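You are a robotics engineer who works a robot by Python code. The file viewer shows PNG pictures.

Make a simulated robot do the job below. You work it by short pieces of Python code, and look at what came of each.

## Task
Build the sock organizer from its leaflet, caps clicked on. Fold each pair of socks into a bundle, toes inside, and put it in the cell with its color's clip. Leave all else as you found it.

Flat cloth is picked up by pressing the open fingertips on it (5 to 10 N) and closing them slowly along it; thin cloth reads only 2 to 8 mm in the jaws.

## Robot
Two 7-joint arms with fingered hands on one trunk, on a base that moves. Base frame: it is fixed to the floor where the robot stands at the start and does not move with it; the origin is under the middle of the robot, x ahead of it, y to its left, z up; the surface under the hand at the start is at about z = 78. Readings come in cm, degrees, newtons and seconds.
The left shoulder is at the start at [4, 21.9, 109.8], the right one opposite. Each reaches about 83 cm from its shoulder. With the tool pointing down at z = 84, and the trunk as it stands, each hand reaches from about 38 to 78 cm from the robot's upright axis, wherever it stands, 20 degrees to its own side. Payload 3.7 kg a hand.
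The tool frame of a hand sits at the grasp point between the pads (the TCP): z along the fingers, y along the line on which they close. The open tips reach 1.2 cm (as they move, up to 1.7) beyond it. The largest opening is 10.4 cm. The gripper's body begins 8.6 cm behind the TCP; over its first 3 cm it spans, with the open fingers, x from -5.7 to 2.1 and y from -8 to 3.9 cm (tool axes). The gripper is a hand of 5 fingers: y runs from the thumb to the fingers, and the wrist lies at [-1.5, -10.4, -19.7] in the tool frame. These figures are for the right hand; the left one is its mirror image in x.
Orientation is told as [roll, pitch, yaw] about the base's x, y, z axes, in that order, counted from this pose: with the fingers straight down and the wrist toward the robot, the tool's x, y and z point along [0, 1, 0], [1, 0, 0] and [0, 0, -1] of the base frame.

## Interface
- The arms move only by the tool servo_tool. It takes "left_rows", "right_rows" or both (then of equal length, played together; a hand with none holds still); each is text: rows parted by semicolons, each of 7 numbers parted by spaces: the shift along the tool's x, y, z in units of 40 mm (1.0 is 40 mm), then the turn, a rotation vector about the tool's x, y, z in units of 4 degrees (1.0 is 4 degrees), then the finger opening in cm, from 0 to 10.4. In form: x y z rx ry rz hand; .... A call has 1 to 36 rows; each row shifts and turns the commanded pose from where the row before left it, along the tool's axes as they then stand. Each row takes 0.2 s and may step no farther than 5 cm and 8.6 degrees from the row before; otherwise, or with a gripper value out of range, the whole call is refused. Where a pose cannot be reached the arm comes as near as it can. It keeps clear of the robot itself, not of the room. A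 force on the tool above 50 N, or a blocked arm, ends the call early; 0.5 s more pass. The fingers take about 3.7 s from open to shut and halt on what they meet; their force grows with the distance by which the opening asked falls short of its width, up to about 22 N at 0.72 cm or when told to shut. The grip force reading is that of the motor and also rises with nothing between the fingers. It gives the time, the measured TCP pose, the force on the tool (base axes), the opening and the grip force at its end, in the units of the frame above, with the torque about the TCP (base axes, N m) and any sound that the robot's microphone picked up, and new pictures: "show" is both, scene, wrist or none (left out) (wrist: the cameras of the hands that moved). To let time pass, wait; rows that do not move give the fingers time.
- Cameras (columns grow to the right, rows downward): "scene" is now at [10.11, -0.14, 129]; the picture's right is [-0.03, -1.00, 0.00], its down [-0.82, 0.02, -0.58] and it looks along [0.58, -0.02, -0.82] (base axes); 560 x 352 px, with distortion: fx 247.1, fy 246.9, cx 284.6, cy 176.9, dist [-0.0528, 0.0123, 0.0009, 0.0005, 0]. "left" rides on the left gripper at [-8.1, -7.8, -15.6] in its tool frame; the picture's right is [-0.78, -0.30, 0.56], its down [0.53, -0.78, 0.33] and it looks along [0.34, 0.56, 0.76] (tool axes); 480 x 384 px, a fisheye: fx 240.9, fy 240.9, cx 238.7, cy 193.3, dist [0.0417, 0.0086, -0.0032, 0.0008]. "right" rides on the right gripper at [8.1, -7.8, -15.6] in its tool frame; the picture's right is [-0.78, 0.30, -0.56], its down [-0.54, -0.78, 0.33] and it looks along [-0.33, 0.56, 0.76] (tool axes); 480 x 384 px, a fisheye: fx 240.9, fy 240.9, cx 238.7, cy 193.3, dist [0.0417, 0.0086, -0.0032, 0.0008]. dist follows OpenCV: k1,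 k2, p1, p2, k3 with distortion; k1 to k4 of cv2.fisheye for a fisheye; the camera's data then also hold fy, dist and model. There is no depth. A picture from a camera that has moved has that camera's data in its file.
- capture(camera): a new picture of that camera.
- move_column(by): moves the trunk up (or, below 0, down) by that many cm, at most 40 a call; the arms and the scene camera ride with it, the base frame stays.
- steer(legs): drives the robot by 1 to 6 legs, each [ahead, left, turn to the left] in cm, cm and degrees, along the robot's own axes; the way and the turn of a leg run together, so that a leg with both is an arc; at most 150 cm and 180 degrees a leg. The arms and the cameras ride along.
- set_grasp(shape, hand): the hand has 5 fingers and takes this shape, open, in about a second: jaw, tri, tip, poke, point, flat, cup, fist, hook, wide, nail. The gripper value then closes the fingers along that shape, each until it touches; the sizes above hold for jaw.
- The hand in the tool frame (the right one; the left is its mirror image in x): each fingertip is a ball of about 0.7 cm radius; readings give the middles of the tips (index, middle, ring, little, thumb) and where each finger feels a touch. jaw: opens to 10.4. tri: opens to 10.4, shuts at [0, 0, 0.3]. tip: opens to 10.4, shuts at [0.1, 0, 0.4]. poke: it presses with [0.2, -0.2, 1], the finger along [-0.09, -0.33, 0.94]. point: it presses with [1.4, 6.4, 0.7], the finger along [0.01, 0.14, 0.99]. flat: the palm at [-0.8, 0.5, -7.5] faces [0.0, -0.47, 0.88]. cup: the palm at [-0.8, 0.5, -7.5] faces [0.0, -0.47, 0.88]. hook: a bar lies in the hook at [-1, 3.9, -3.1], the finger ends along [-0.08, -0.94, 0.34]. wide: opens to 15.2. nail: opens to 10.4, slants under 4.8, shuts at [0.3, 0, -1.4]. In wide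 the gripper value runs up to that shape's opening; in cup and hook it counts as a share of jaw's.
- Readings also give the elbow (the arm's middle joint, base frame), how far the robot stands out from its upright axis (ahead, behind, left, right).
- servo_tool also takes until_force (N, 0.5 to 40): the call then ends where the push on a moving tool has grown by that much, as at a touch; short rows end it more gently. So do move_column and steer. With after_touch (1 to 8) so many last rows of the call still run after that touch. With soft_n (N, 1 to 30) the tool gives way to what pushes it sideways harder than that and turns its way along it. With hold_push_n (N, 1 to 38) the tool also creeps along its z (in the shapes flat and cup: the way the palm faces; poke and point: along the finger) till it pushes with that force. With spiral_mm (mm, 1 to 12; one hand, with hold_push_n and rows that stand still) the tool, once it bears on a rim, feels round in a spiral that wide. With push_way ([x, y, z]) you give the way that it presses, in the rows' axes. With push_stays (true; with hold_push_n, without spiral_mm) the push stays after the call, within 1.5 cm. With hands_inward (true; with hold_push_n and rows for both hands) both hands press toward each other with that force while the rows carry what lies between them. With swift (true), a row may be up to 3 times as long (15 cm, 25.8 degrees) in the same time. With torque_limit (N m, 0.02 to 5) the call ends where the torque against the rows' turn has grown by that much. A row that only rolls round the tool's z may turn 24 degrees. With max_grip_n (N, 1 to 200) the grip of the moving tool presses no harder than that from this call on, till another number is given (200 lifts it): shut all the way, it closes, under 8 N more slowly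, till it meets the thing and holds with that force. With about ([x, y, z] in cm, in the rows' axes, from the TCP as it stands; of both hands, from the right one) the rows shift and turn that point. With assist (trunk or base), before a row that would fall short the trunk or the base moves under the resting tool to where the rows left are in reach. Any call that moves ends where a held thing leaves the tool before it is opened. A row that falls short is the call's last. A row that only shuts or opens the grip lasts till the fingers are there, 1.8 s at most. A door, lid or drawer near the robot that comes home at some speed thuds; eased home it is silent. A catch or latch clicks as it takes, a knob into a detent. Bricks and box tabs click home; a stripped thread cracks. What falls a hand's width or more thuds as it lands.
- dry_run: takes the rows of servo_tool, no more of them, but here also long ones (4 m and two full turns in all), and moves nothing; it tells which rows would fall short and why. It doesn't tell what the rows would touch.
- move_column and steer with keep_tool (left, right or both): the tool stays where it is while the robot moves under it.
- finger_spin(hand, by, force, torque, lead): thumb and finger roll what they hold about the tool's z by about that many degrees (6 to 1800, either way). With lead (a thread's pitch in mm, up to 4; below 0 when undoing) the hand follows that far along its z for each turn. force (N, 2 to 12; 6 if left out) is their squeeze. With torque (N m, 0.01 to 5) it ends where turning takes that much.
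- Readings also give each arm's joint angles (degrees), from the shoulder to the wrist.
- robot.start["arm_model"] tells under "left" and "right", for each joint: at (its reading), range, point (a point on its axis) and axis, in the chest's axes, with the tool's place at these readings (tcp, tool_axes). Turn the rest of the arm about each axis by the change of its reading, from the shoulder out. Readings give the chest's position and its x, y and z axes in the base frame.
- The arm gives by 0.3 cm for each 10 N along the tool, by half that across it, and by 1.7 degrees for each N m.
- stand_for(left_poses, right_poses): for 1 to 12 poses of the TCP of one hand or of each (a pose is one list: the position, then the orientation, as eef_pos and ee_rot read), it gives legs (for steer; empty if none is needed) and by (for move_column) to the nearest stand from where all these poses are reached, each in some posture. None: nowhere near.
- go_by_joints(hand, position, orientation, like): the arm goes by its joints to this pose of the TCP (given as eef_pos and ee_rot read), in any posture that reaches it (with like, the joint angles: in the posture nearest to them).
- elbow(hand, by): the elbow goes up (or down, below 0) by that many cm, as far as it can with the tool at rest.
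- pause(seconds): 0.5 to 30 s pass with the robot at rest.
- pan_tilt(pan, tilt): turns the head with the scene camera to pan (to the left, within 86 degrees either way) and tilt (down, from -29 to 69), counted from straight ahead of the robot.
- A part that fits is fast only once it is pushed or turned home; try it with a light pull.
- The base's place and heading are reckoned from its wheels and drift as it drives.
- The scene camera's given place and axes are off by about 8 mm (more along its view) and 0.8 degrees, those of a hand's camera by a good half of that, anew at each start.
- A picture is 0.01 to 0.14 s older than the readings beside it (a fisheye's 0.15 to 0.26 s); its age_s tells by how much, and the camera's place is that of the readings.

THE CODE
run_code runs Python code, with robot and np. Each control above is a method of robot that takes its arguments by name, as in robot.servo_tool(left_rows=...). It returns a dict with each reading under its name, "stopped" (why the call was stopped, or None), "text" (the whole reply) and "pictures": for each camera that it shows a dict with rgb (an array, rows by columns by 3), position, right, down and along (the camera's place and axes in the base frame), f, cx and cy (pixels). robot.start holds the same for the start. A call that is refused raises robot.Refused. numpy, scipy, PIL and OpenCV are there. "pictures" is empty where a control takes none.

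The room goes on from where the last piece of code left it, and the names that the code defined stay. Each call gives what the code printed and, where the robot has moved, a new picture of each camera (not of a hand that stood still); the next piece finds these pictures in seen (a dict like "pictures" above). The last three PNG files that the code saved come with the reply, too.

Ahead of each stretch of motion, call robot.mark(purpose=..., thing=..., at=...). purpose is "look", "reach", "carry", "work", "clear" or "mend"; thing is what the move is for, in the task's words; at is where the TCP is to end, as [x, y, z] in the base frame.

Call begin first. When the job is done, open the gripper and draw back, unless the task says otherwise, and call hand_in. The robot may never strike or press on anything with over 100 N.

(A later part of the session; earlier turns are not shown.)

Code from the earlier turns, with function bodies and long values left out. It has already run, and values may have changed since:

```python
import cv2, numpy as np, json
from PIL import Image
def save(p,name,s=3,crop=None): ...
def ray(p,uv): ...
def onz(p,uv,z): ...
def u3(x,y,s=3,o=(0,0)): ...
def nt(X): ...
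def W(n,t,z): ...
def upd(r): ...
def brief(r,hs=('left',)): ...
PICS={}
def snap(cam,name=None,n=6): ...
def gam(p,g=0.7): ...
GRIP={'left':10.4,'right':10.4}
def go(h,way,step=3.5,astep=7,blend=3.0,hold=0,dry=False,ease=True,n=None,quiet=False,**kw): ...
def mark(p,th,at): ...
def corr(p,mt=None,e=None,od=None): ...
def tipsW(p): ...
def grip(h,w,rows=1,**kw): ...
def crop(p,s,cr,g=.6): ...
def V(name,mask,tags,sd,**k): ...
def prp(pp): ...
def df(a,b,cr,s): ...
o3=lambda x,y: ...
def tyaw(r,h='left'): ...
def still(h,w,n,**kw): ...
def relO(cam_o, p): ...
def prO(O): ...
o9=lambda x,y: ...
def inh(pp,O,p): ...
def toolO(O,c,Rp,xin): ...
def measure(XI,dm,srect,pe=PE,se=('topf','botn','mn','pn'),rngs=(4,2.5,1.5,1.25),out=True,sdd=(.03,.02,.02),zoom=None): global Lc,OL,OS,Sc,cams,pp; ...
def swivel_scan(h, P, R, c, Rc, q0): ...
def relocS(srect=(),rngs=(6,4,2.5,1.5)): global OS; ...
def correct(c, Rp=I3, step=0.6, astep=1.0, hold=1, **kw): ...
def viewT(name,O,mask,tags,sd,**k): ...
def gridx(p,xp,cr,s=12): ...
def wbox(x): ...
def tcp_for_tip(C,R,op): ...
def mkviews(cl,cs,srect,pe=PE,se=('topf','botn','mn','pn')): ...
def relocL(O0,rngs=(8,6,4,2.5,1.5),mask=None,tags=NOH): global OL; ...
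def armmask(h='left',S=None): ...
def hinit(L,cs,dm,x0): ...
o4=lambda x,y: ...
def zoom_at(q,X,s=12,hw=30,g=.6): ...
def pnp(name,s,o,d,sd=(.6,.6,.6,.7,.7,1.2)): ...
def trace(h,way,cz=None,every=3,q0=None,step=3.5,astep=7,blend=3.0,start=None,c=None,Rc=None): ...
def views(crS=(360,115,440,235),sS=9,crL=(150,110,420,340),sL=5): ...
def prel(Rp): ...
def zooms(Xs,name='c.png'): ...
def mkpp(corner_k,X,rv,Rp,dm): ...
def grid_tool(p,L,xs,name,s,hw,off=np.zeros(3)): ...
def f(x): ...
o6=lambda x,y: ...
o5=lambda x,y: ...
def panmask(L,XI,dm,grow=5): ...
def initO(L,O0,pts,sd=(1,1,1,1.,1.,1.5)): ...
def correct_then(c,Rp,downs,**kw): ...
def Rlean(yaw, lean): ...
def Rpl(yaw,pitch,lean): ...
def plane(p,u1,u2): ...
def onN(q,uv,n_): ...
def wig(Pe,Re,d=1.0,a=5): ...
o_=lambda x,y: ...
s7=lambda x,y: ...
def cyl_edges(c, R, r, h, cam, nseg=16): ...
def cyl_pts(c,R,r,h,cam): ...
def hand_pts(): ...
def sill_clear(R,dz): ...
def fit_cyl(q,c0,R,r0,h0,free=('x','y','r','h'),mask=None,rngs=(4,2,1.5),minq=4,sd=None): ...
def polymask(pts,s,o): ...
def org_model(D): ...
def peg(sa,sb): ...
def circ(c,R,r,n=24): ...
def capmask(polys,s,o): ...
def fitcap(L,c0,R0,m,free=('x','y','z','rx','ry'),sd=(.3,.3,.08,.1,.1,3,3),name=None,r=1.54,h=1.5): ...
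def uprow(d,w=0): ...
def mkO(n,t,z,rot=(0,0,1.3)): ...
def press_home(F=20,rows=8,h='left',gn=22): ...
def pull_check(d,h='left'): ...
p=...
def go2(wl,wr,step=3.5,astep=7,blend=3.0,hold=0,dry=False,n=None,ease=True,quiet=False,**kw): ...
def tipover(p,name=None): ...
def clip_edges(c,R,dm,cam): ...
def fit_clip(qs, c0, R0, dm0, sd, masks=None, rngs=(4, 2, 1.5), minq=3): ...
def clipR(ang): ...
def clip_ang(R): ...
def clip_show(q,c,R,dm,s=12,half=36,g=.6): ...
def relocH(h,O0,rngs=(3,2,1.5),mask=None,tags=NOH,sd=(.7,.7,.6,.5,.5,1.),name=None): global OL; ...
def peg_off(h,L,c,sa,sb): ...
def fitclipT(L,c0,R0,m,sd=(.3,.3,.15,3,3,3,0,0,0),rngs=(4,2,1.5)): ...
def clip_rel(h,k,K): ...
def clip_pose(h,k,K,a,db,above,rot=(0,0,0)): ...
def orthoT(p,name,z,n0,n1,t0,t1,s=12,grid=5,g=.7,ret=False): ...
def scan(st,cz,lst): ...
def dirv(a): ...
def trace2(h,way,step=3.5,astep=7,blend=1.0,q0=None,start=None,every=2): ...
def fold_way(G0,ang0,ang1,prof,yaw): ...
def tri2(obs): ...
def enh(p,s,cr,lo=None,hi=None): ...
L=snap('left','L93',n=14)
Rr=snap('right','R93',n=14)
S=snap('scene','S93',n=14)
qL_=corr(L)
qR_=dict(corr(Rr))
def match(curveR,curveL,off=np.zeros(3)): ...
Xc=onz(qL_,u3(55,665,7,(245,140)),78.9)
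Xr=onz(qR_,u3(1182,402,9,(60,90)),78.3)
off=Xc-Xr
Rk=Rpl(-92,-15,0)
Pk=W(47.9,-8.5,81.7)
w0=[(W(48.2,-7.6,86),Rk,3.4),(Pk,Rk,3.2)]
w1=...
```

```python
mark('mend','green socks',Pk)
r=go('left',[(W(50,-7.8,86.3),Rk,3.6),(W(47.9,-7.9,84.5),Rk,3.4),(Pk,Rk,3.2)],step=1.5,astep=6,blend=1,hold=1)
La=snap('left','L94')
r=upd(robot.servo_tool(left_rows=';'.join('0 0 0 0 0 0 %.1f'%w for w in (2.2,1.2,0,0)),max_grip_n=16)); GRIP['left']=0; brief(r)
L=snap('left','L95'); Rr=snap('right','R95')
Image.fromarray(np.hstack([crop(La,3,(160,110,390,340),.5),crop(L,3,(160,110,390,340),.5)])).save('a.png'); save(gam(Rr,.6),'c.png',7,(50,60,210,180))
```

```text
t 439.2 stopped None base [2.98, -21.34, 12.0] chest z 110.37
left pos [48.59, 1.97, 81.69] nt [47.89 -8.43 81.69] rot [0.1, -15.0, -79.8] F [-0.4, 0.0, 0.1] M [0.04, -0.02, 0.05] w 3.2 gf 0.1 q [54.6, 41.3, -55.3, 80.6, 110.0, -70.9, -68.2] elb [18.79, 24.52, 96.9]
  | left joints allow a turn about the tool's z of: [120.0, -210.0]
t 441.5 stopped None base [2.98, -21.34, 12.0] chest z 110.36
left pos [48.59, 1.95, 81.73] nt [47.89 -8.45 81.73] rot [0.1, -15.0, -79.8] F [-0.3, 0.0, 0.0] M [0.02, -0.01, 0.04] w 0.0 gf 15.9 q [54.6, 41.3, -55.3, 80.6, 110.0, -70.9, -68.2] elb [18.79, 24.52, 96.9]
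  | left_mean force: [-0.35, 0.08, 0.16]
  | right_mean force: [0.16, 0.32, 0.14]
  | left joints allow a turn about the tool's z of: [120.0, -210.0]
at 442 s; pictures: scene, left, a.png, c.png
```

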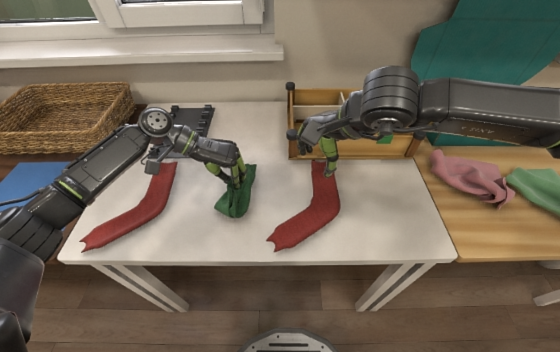

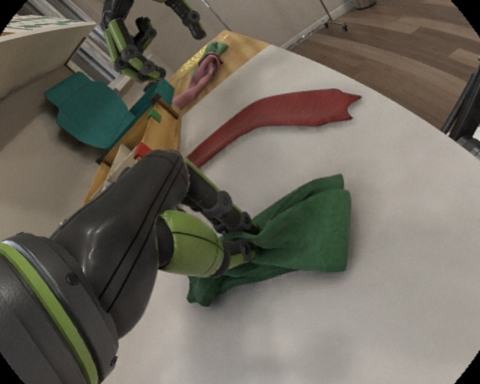

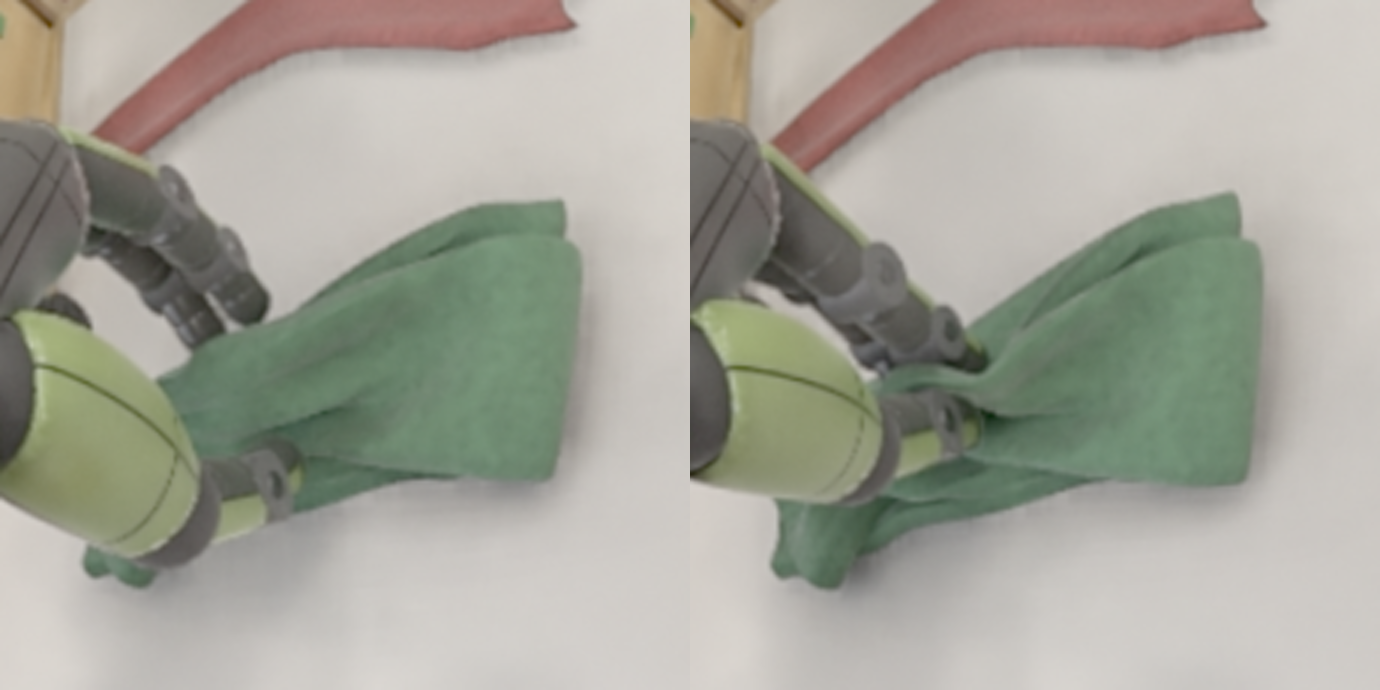

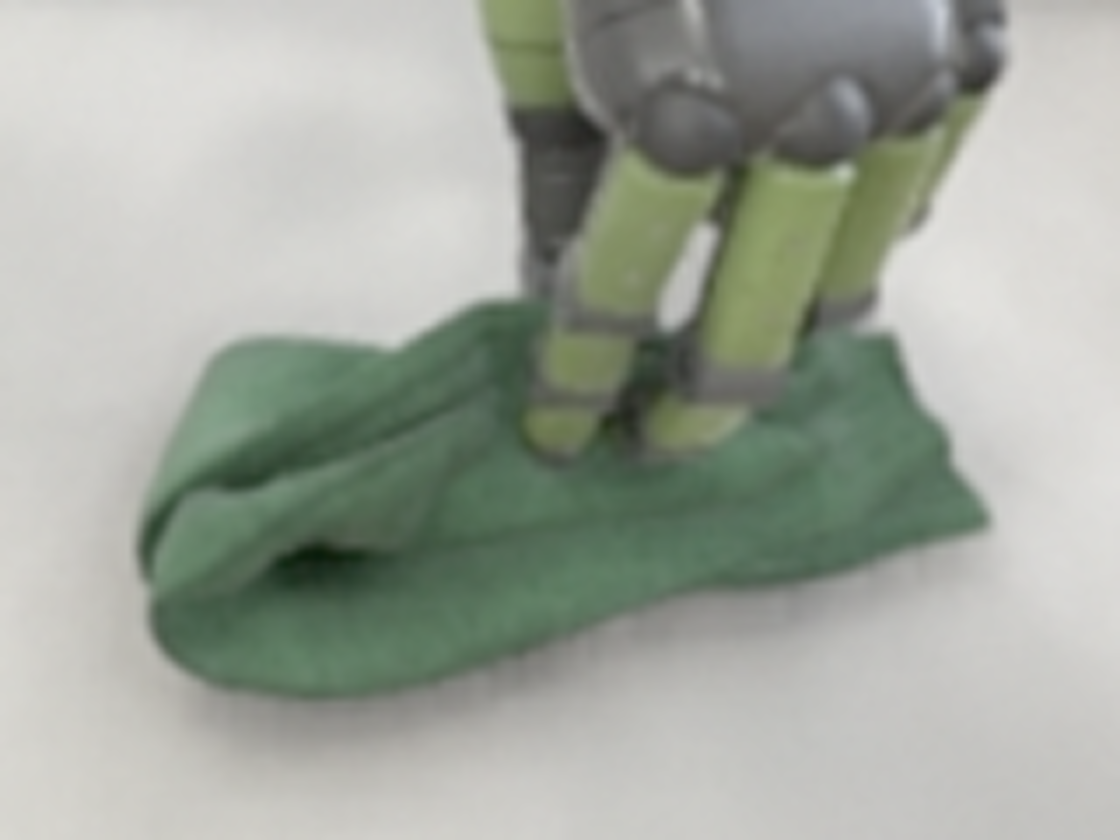

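```python
mark('mend','green socks',w1[1][0])
r=go('left',w1[:2],step=1.2,astep=6,blend=1)
L=snap('left','L96'); Rr=snap('right','R96'); S=snap('scene','S96')
save(gam(L,.55),'a.png',4,(160,130,420,350)); save(gam(Rr,.6),'c.png',6,(10,50,210,200)); save(gam(S,.6),'b.png',9,(185,150,285,245))
```

```text
t 444.5 stopped None base [2.98, -21.34, 12.0] chest z 110.42
left pos [40.77, 3.24, 86.98] nt [40.52 -5.52 86.98] rot [-0.3, 21.8, -107.6] F [-0.4, -0.4, 0.4] M [0.09, -0.08, 0.01] w 0.0 gf 15.8 q [72.6, 41.1, -69.2, 104.4, 92.6, -94.2, -57.8] elb [21.99, 24.9, 103.61]
  | left joints allow a turn about the tool's z of: [140.0, -120.0]
at 444 s; pictures: scene, left, a.png, c.png, b.png
```

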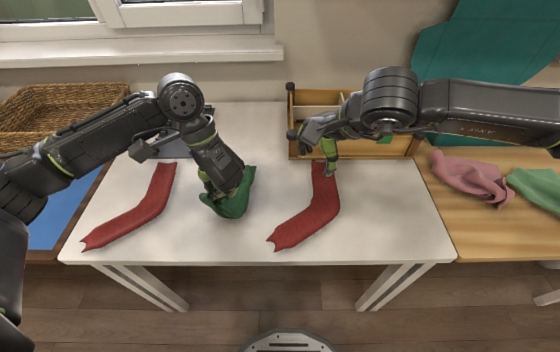

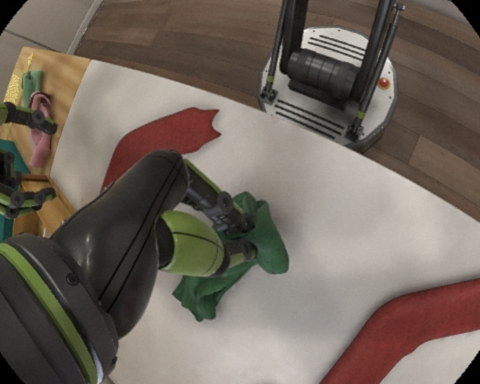

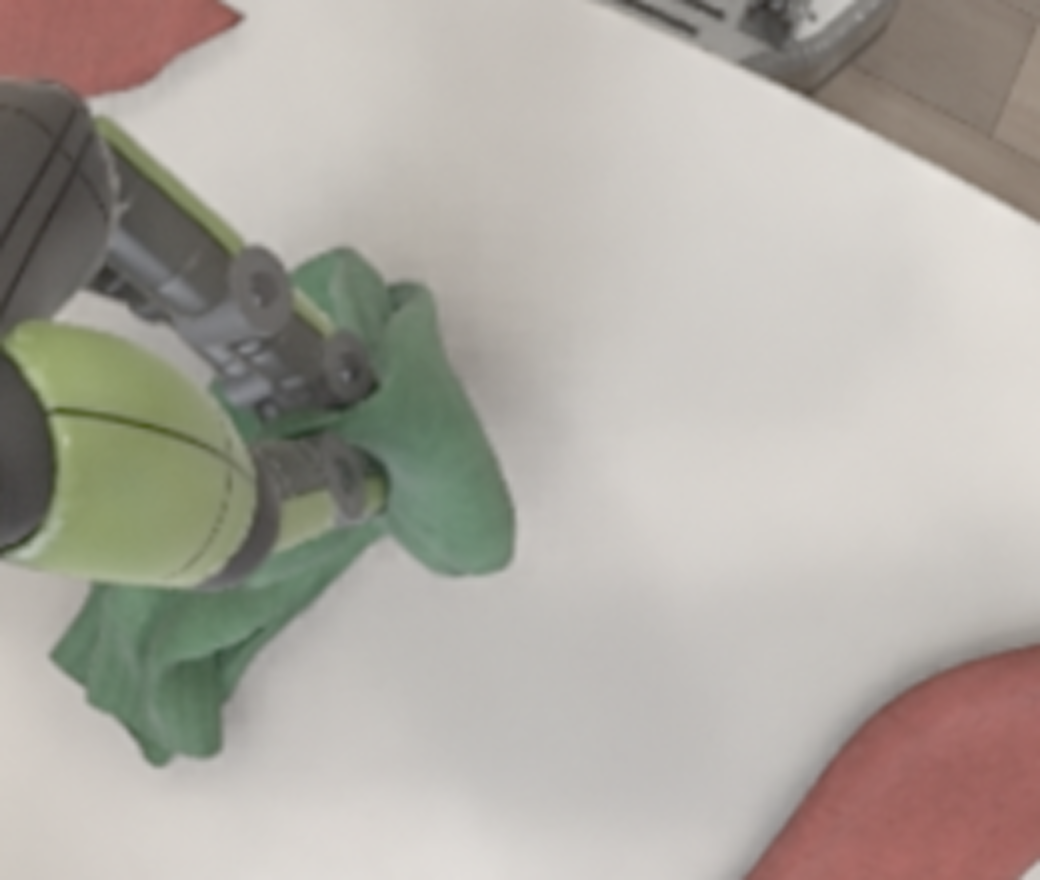

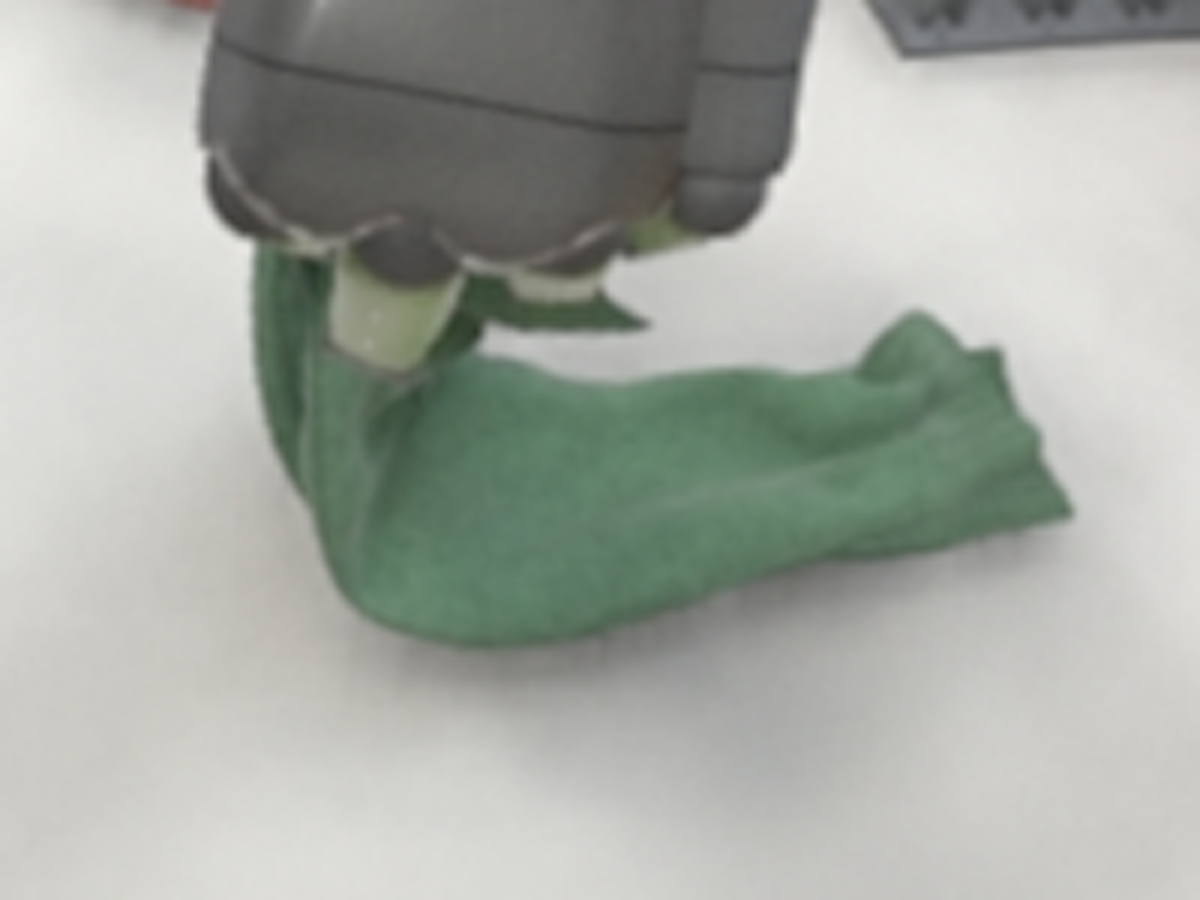

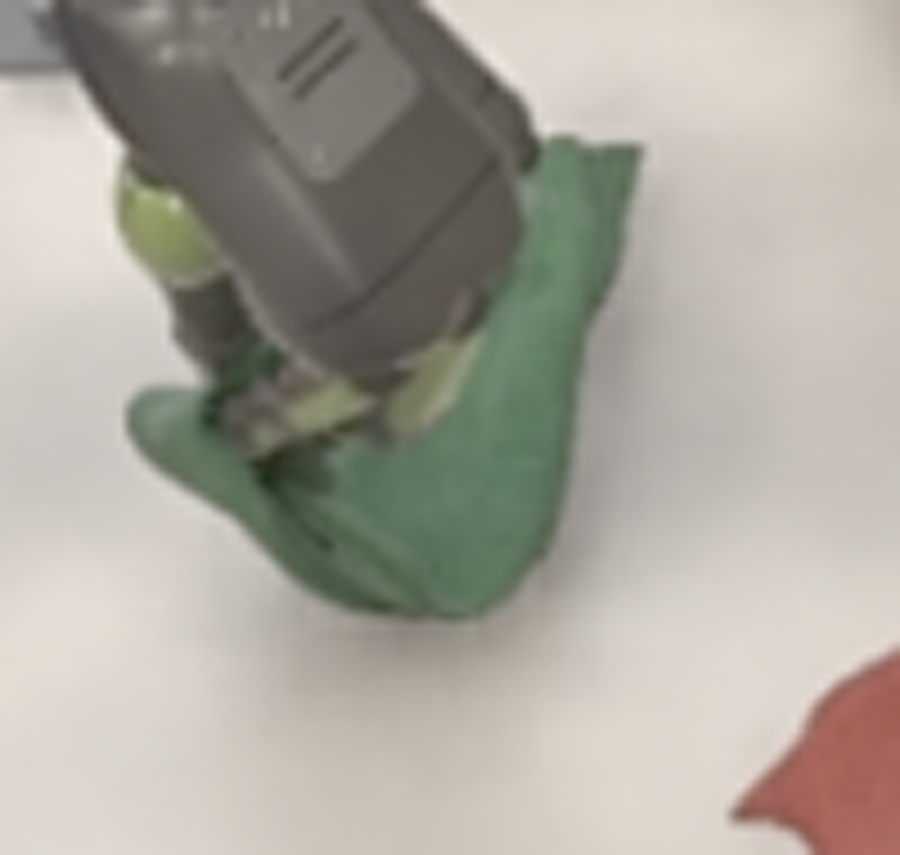

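```python
import inspect
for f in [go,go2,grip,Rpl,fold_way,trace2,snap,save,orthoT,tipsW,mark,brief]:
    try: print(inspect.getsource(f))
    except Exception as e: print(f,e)
for w in w1: print(nt(w[0]),w[2])
p=snap('scene','s_a'); save(p,'s_a',2)
p=snap('left','l_a'); save(p,'l_a',2)
```

```text
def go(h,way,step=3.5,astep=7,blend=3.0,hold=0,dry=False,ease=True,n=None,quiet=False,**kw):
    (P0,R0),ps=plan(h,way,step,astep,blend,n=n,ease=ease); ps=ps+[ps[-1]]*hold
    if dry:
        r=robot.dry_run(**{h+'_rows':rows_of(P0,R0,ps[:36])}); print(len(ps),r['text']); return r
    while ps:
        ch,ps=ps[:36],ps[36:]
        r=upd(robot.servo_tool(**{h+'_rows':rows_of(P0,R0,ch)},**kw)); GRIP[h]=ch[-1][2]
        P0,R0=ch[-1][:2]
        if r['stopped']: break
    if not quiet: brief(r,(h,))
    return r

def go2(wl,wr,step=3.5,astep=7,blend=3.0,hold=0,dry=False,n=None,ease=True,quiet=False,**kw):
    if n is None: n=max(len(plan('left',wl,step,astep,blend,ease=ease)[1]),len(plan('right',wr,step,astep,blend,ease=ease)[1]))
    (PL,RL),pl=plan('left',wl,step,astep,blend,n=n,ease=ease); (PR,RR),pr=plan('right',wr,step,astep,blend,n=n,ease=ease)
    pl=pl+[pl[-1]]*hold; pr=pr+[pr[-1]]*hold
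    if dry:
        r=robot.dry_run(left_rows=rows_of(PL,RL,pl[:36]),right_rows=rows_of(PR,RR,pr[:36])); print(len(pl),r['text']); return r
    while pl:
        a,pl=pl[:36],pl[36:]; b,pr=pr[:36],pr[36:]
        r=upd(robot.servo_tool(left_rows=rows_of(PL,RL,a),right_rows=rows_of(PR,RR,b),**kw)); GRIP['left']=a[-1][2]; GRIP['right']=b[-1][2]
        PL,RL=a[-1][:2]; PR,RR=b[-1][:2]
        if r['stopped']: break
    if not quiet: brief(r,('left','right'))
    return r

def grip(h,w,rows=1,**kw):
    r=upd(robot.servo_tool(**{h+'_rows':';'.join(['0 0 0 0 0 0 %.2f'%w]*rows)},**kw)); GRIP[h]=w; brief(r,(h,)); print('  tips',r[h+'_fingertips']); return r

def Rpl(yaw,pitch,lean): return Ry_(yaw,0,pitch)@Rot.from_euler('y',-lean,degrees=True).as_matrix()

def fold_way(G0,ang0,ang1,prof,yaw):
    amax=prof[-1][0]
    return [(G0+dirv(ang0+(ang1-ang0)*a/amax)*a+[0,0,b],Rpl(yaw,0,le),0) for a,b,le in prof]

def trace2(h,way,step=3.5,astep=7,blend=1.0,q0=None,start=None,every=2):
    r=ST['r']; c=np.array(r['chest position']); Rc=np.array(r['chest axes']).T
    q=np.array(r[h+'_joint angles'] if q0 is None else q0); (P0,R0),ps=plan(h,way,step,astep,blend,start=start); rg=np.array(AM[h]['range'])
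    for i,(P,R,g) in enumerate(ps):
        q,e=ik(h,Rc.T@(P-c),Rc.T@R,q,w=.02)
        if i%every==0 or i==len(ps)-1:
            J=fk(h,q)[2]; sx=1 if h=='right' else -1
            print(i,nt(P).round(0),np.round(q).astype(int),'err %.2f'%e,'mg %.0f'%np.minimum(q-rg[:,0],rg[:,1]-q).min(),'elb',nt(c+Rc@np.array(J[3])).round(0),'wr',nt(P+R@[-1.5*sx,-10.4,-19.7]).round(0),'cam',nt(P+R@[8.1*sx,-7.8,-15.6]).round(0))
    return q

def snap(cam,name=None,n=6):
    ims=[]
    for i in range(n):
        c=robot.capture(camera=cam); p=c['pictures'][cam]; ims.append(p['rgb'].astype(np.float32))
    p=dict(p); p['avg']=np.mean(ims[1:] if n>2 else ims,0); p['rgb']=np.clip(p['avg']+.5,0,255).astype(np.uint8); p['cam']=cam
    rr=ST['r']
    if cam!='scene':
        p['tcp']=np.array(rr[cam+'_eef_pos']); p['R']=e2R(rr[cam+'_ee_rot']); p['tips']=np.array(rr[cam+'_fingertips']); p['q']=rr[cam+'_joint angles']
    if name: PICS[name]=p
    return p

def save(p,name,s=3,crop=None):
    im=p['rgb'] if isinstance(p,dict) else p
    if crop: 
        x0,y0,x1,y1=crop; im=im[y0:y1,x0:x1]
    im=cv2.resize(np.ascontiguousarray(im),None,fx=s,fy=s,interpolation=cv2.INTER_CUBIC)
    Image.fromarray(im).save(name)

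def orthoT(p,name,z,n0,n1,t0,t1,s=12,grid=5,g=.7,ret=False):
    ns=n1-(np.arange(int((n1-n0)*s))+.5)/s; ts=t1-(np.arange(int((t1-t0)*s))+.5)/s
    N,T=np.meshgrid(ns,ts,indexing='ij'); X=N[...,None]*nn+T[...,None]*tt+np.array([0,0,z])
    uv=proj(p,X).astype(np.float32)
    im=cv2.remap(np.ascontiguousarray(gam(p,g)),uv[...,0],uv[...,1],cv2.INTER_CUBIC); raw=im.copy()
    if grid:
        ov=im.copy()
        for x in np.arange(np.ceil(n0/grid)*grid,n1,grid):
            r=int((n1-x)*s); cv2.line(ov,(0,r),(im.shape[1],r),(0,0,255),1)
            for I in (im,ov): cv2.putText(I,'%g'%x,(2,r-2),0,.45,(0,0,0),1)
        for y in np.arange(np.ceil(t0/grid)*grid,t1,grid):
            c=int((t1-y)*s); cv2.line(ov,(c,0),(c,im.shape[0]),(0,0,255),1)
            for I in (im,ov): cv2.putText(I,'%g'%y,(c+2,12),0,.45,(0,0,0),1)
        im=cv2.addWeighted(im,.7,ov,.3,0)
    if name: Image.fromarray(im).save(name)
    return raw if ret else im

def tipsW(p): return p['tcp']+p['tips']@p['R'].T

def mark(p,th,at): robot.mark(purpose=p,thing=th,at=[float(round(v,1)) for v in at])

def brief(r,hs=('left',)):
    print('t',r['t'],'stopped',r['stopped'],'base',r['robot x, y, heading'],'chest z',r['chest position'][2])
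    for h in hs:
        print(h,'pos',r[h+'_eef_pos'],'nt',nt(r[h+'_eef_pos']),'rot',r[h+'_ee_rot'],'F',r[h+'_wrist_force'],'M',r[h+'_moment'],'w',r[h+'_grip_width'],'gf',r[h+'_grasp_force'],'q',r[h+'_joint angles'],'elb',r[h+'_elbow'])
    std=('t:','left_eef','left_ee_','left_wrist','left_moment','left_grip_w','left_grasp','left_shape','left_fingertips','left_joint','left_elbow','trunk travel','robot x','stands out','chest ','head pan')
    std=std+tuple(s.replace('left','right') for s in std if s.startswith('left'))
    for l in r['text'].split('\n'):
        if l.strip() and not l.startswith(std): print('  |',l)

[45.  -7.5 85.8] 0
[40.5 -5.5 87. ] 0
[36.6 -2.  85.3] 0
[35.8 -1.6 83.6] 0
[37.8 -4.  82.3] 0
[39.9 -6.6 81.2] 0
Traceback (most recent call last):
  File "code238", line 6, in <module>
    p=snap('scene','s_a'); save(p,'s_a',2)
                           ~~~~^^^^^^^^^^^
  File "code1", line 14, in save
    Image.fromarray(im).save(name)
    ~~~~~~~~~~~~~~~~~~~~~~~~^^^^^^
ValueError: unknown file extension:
at 444 s; pictures: none, as the robot has not moved
```

```python
p=snap('scene','s_a'); save(p,'s_a.png',2)
orthoT(corr(p),'o_a.png',78.2,26,66,-38,32,s=14)
p=snap('left','l_a'); save(p,'l_a.png',2)
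```

```text
at 444 s; pictures: s_a.png, o_a.png, l_a.png
```

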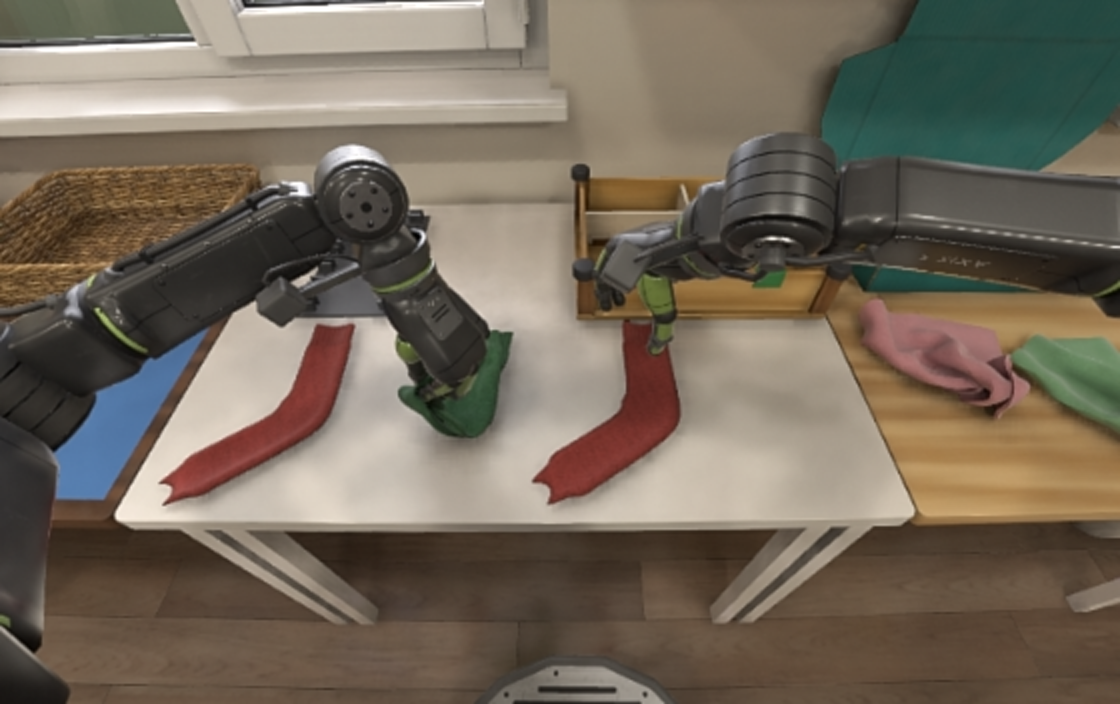

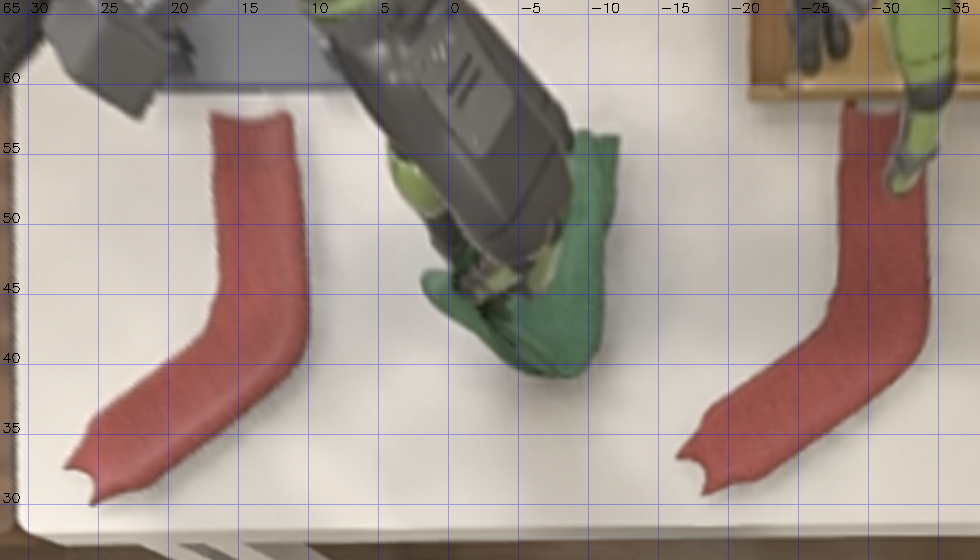

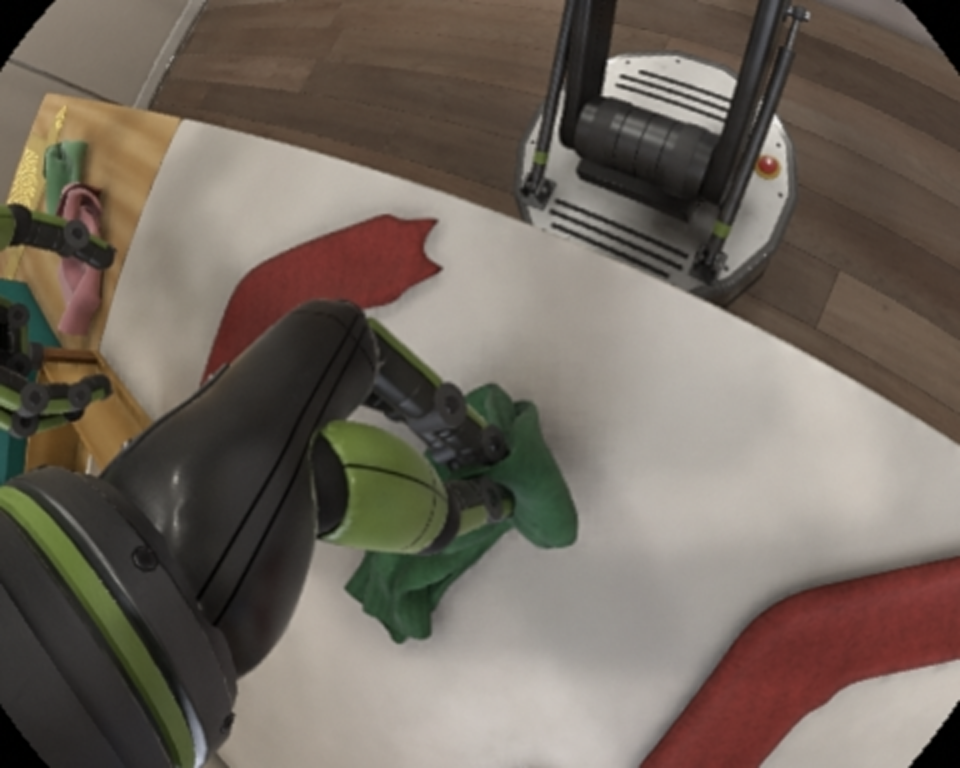

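```python
mark('mend','green socks: toe fold',w1[3][0])
r=go('left',w1[2:4],step=2.0,astep=5,blend=1.5)
p=snap('scene','s_a'); 
orthoT(corr(p),'o_a.png',78.2,26,66,-25,20,s=20)
p=snap('left','l_a'); save(p,'l_a.png',2)
p=snap('right','r_a'); save(p,'r_a.png',2)
```

```text
t 446.1 stopped None base [2.98, -21.34, 12.0] chest z 110.3
left pos [35.31, 6.1, 83.61] nt [35.8  -1.56 83.61] rot [0.2, 35.0, -113.7] F [-0.1, -0.3, 0.1] M [0.07, -0.03, 0.01] w 0.0 gf 16.0 q [70.6, 47.8, -76.3, 121.6, 79.9, -94.6, -54.0] elb [18.9, 27.1, 103.3]
  | left joints allow a turn about the tool's z of: [180.0, -70.0]
at 446 s; pictures: scene, left, o_a.png, l_a.png, r_a.png
```

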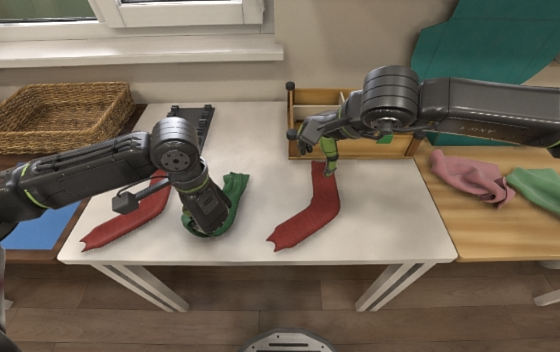

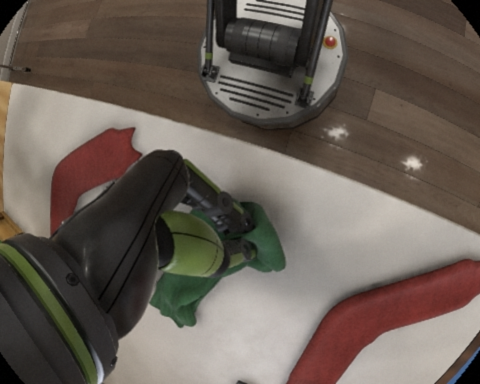

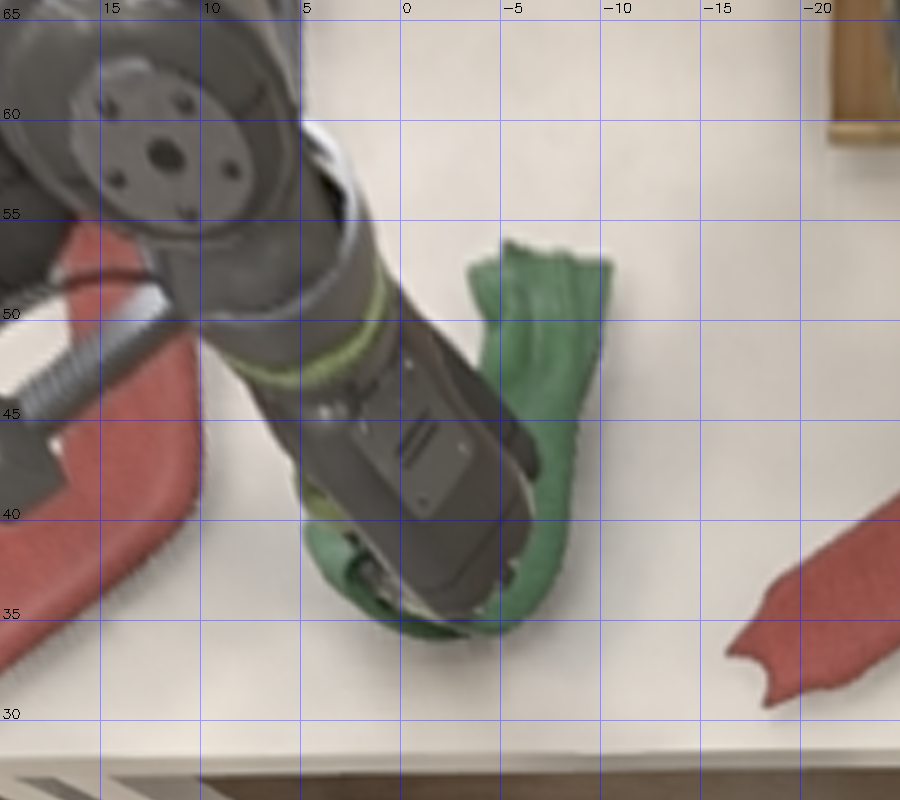

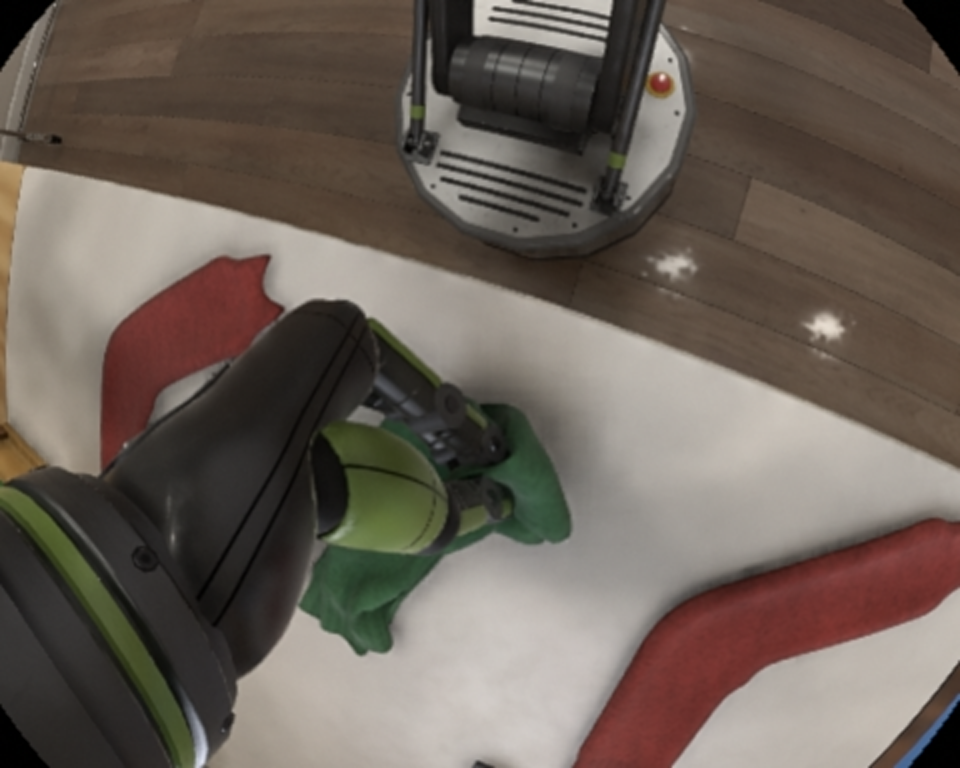

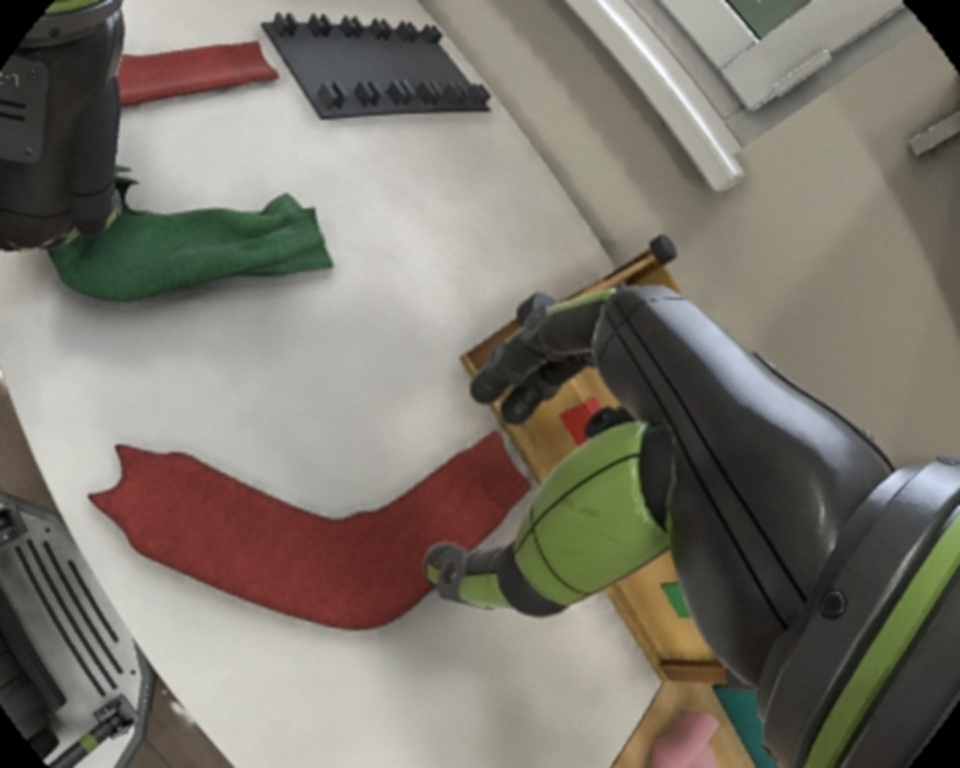

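```python
Image.fromarray(crop(PICS['r_a'],5,(0,60,190,170),.6)).save('c1.png')
Image.fromarray(crop(PICS['l_a'],5,(130,170,310,340),.6)).save('c2.png')
Image.fromarray(crop(PICS['s_a'],9,(165,160,265,250),.6)).save('c3.png')
```

```text
at 446 s; pictures: c1.png, c2.png, c3.png
```

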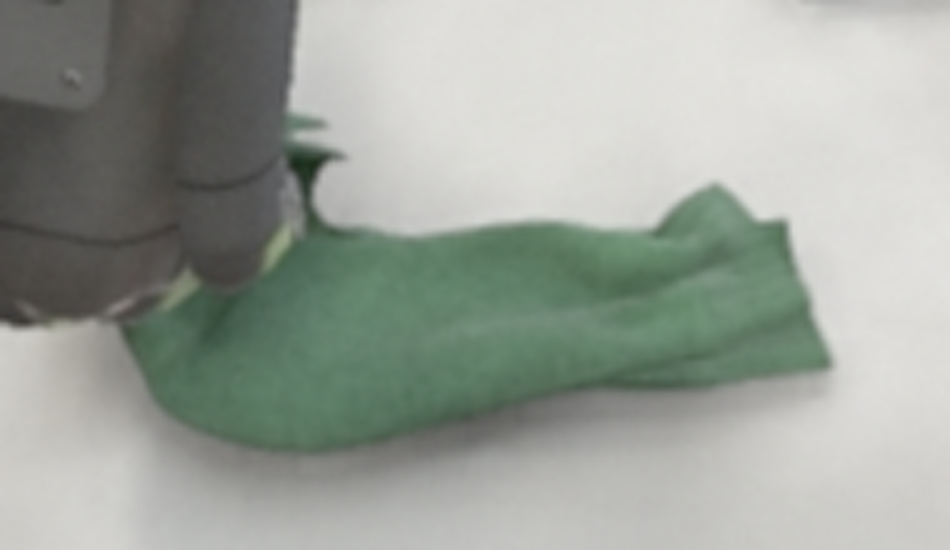

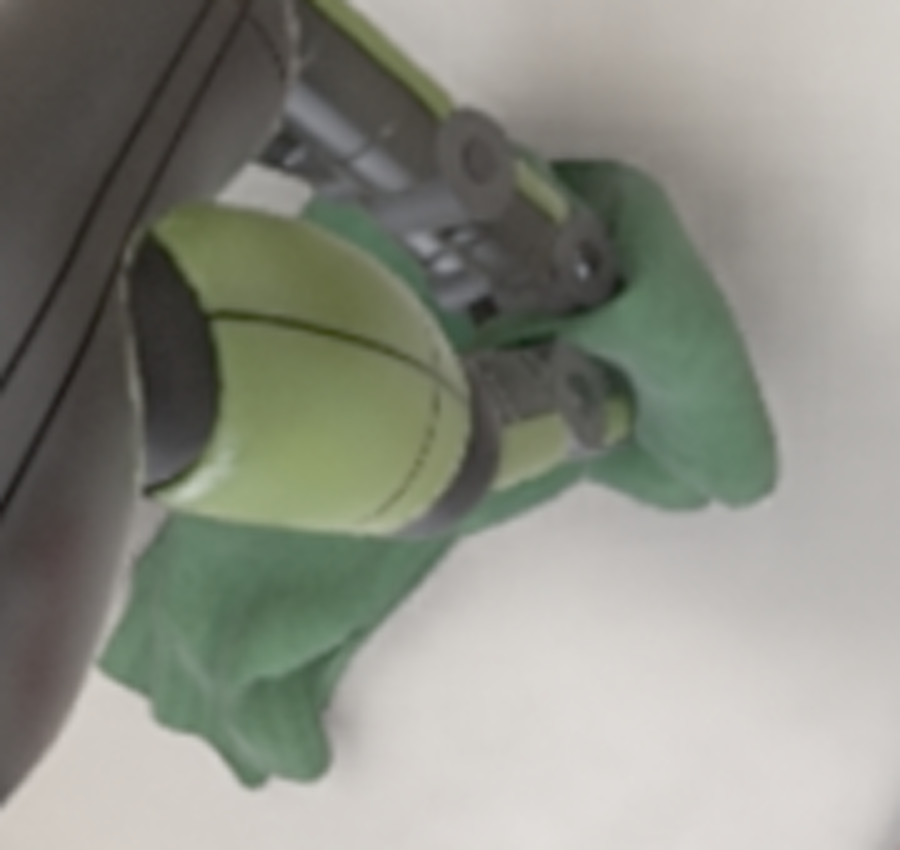

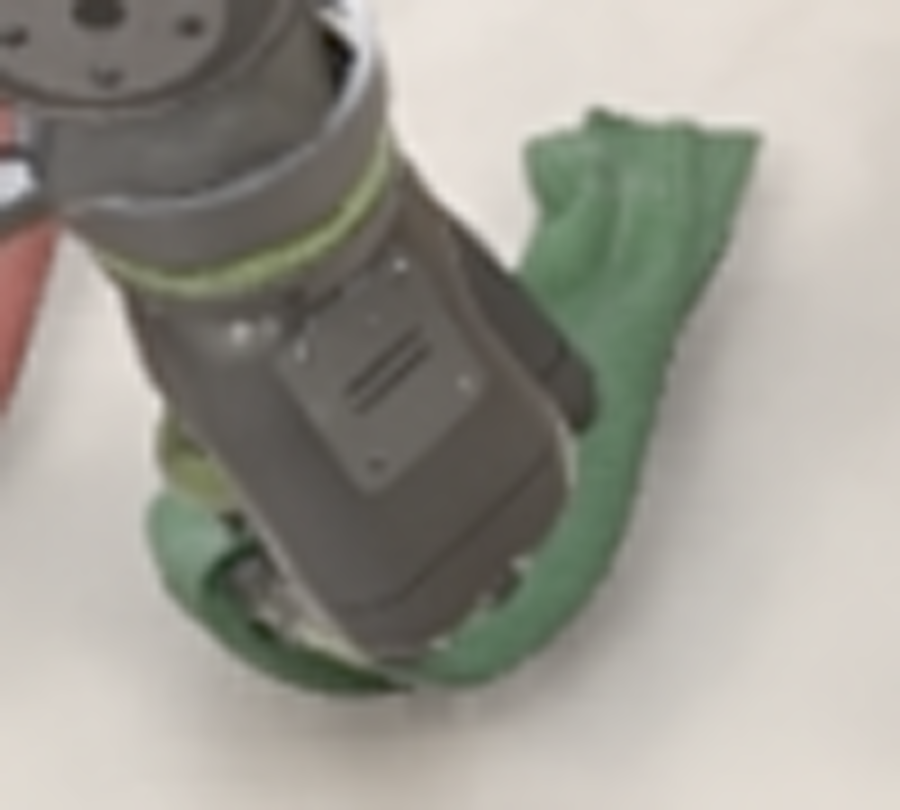

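```python
S=corr(PICS['s_a']); L=PICS['l_a']; Rr=PICS['r_a']
uL=lambda x,y:u3(x,y,5,(130,170)); uS=lambda x,y:u3(x,y,9,(165,160)); uR=lambda x,y:u3(x,y,5,(0,60))
print('inner bulge',nt(tri2([(L,uL(755,495)),(S,uS(160,510))])))
print('cuff right corner',nt(tri2([(Rr,uR(832,366)),(S,uS(762,135))])), nt(onz(S,uS(762,135),78)))
print('cuff left raised',nt(tri2([(Rr,uR(716,183)),(S,uS(528,145)),(L,uL(320,775))])))
print('cuff left2',nt(tri2([(Rr,uR(787,220)),(S,uS(597,110)),(L,uL(252,785))])))
for z in (79,80,81,82,83):
    print(z,'toe tips',nt(onz(Rr,uR(345,155),z)),nt(onz(Rr,uR(327,124),z)),'heel',nt(onz(Rr,uR(290,450),z)),nt(onz(S,uS(590,590),z)))
print(nt(L['position']),nt(Rr['position']),nt(S['position']))
print(nt(tipsW(L)[0]),nt(tipsW(L)[1]),nt(tipsW(L)[2]),nt(tipsW(L)[3]),nt(tipsW(L)[4]))
orthoT(Rr,'o_r.png',79,26,62,-18,14,s=22)
orthoT(L,'o_l.png',81,26,62,-18,14,s=22)
```

```text
inner bulge [37.22  2.46 82.44]
cuff right corner [ 52.49 -10.72  78.73] [ 53.   -10.64  78.  ]
cuff left raised [51.35 -3.96 79.75]
cuff left2 [53.14 -5.71 79.48]
79 toe tips [41.35  0.94 79.  ] [41.18  2.28 79.  ] heel [36.95 -7.74 79.  ] [36.61 -7.85 79.  ]
80 toe tips [41.08  0.11 80.  ] [40.91  1.4  80.  ] heel [36.83 -8.29 80.  ] [36.06 -8.1  80.  ]
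81 toe tips [40.81 -0.73 81.  ] [40.65  0.52 81.  ] heel [36.71 -8.83 81.  ] [35.51 -8.36 81.  ]
82 toe tips [40.54 -1.57 82.  ] [40.39 -0.37 82.  ] heel [36.59 -9.37 82.  ] [34.95 -8.61 82.  ]
83 toe tips [40.27 -2.4  83.  ] [40.12 -1.25 83.  ] heel [36.47 -9.91 83.  ] [34.4  -8.87 83.  ]
[ 27.68   1.15 100.8 ] [ 33.35 -23.82 108.61] [  8.38 -20.91 130.16]
[35.05 -0.84 83.18] [36.32 -1.97 83.03] [35.72 -5.78 89.27] [36.72 -6.62 89.72] [36.45 -0.72 83.83]
at 446 s; pictures: o_r.png, o_l.png
```

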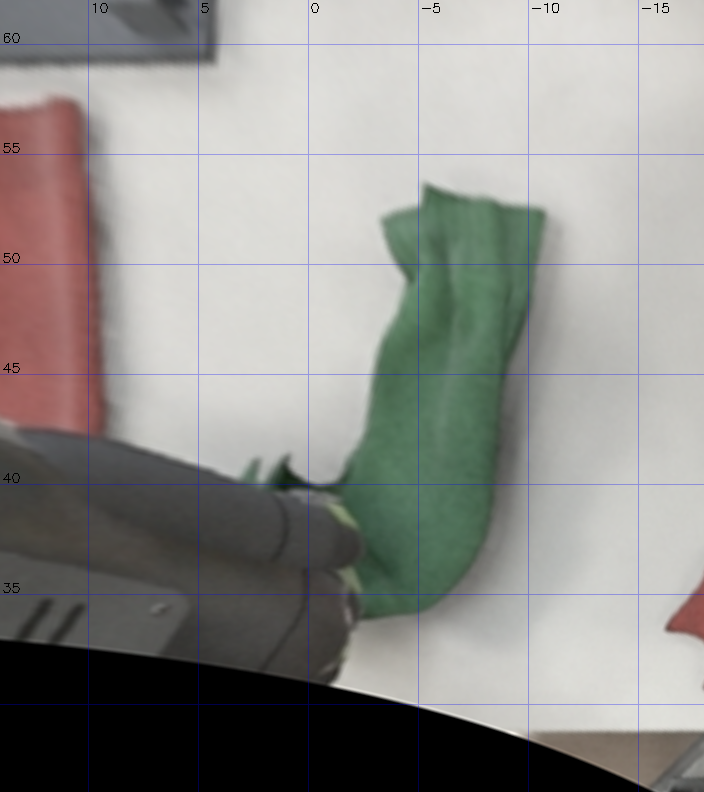

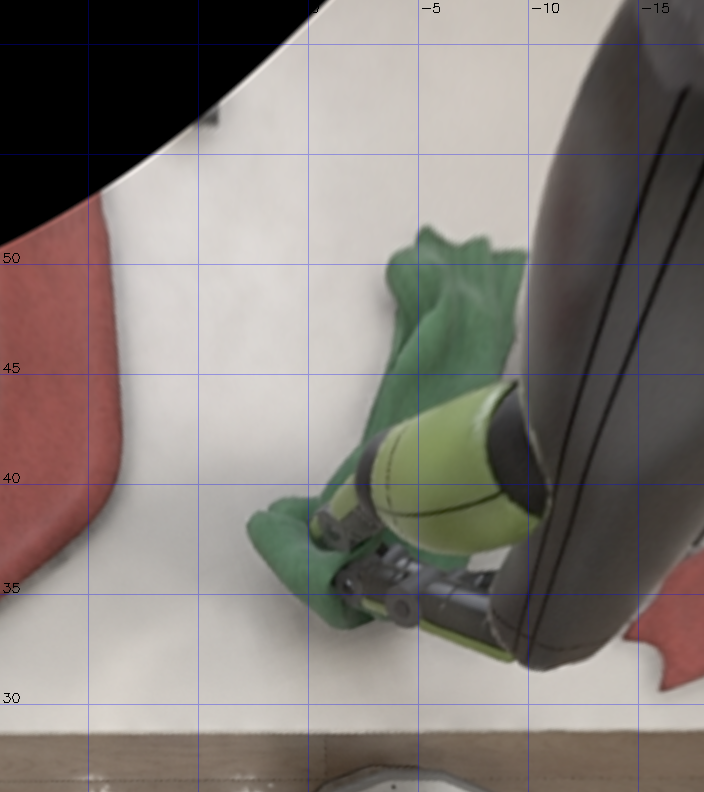

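```python
w2=[(W(36.9,-3.6,82.6),Rpl(-126,33,0),0),(W(37.9,-5.2,81.6),Rpl(-124,30,0),0)]
mark('work','green socks: toe fold',w2[-1][0])
r=go('left',w2,step=1.2,astep=4,blend=1.5)
def look3(tag,n0=28,n1=58,t0=-18,t1=12,z=79.5,s=16,cams=('scene','left','right')):
    ims=[]
    for c in cams:
        p=snap(c,c[0]+'_'+tag); q=corr(p) if c=='scene' else p
        ims.append(orthoT(q,None,z-(0.7 if c=='scene' else 0),n0,n1,t0,t1,s=s))
    Image.fromarray(np.hstack(ims)).save('o3.png')
look3('b')
Image.fromarray(crop(PICS['r_b'],5,(0,60,190,170),.6)).save('c1.png')
Image.fromarray(crop(PICS['l_b'],5,(130,170,310,340),.6)).save('c2.png')
```

```text
t 447.8 stopped None base [2.98, -21.34, 12.0] chest z 110.3
left pos [38.11, 2.96, 81.6] nt [37.87 -5.23 81.6 ] rot [0.4, 30.2, -111.6] F [-0.5, -0.6, -0.2] M [0.13, -0.07, 0.0] w 0.0 gf 16.0 q [68.6, 41.6, -76.1, 113.1, 80.5, -91.4, -54.7] elb [21.31, 24.9, 101.71]
  | left joints allow a turn about the tool's z of: [160.0, -190.0]
at 448 s; pictures: scene, left, o3.png, c1.png, c2.png
```

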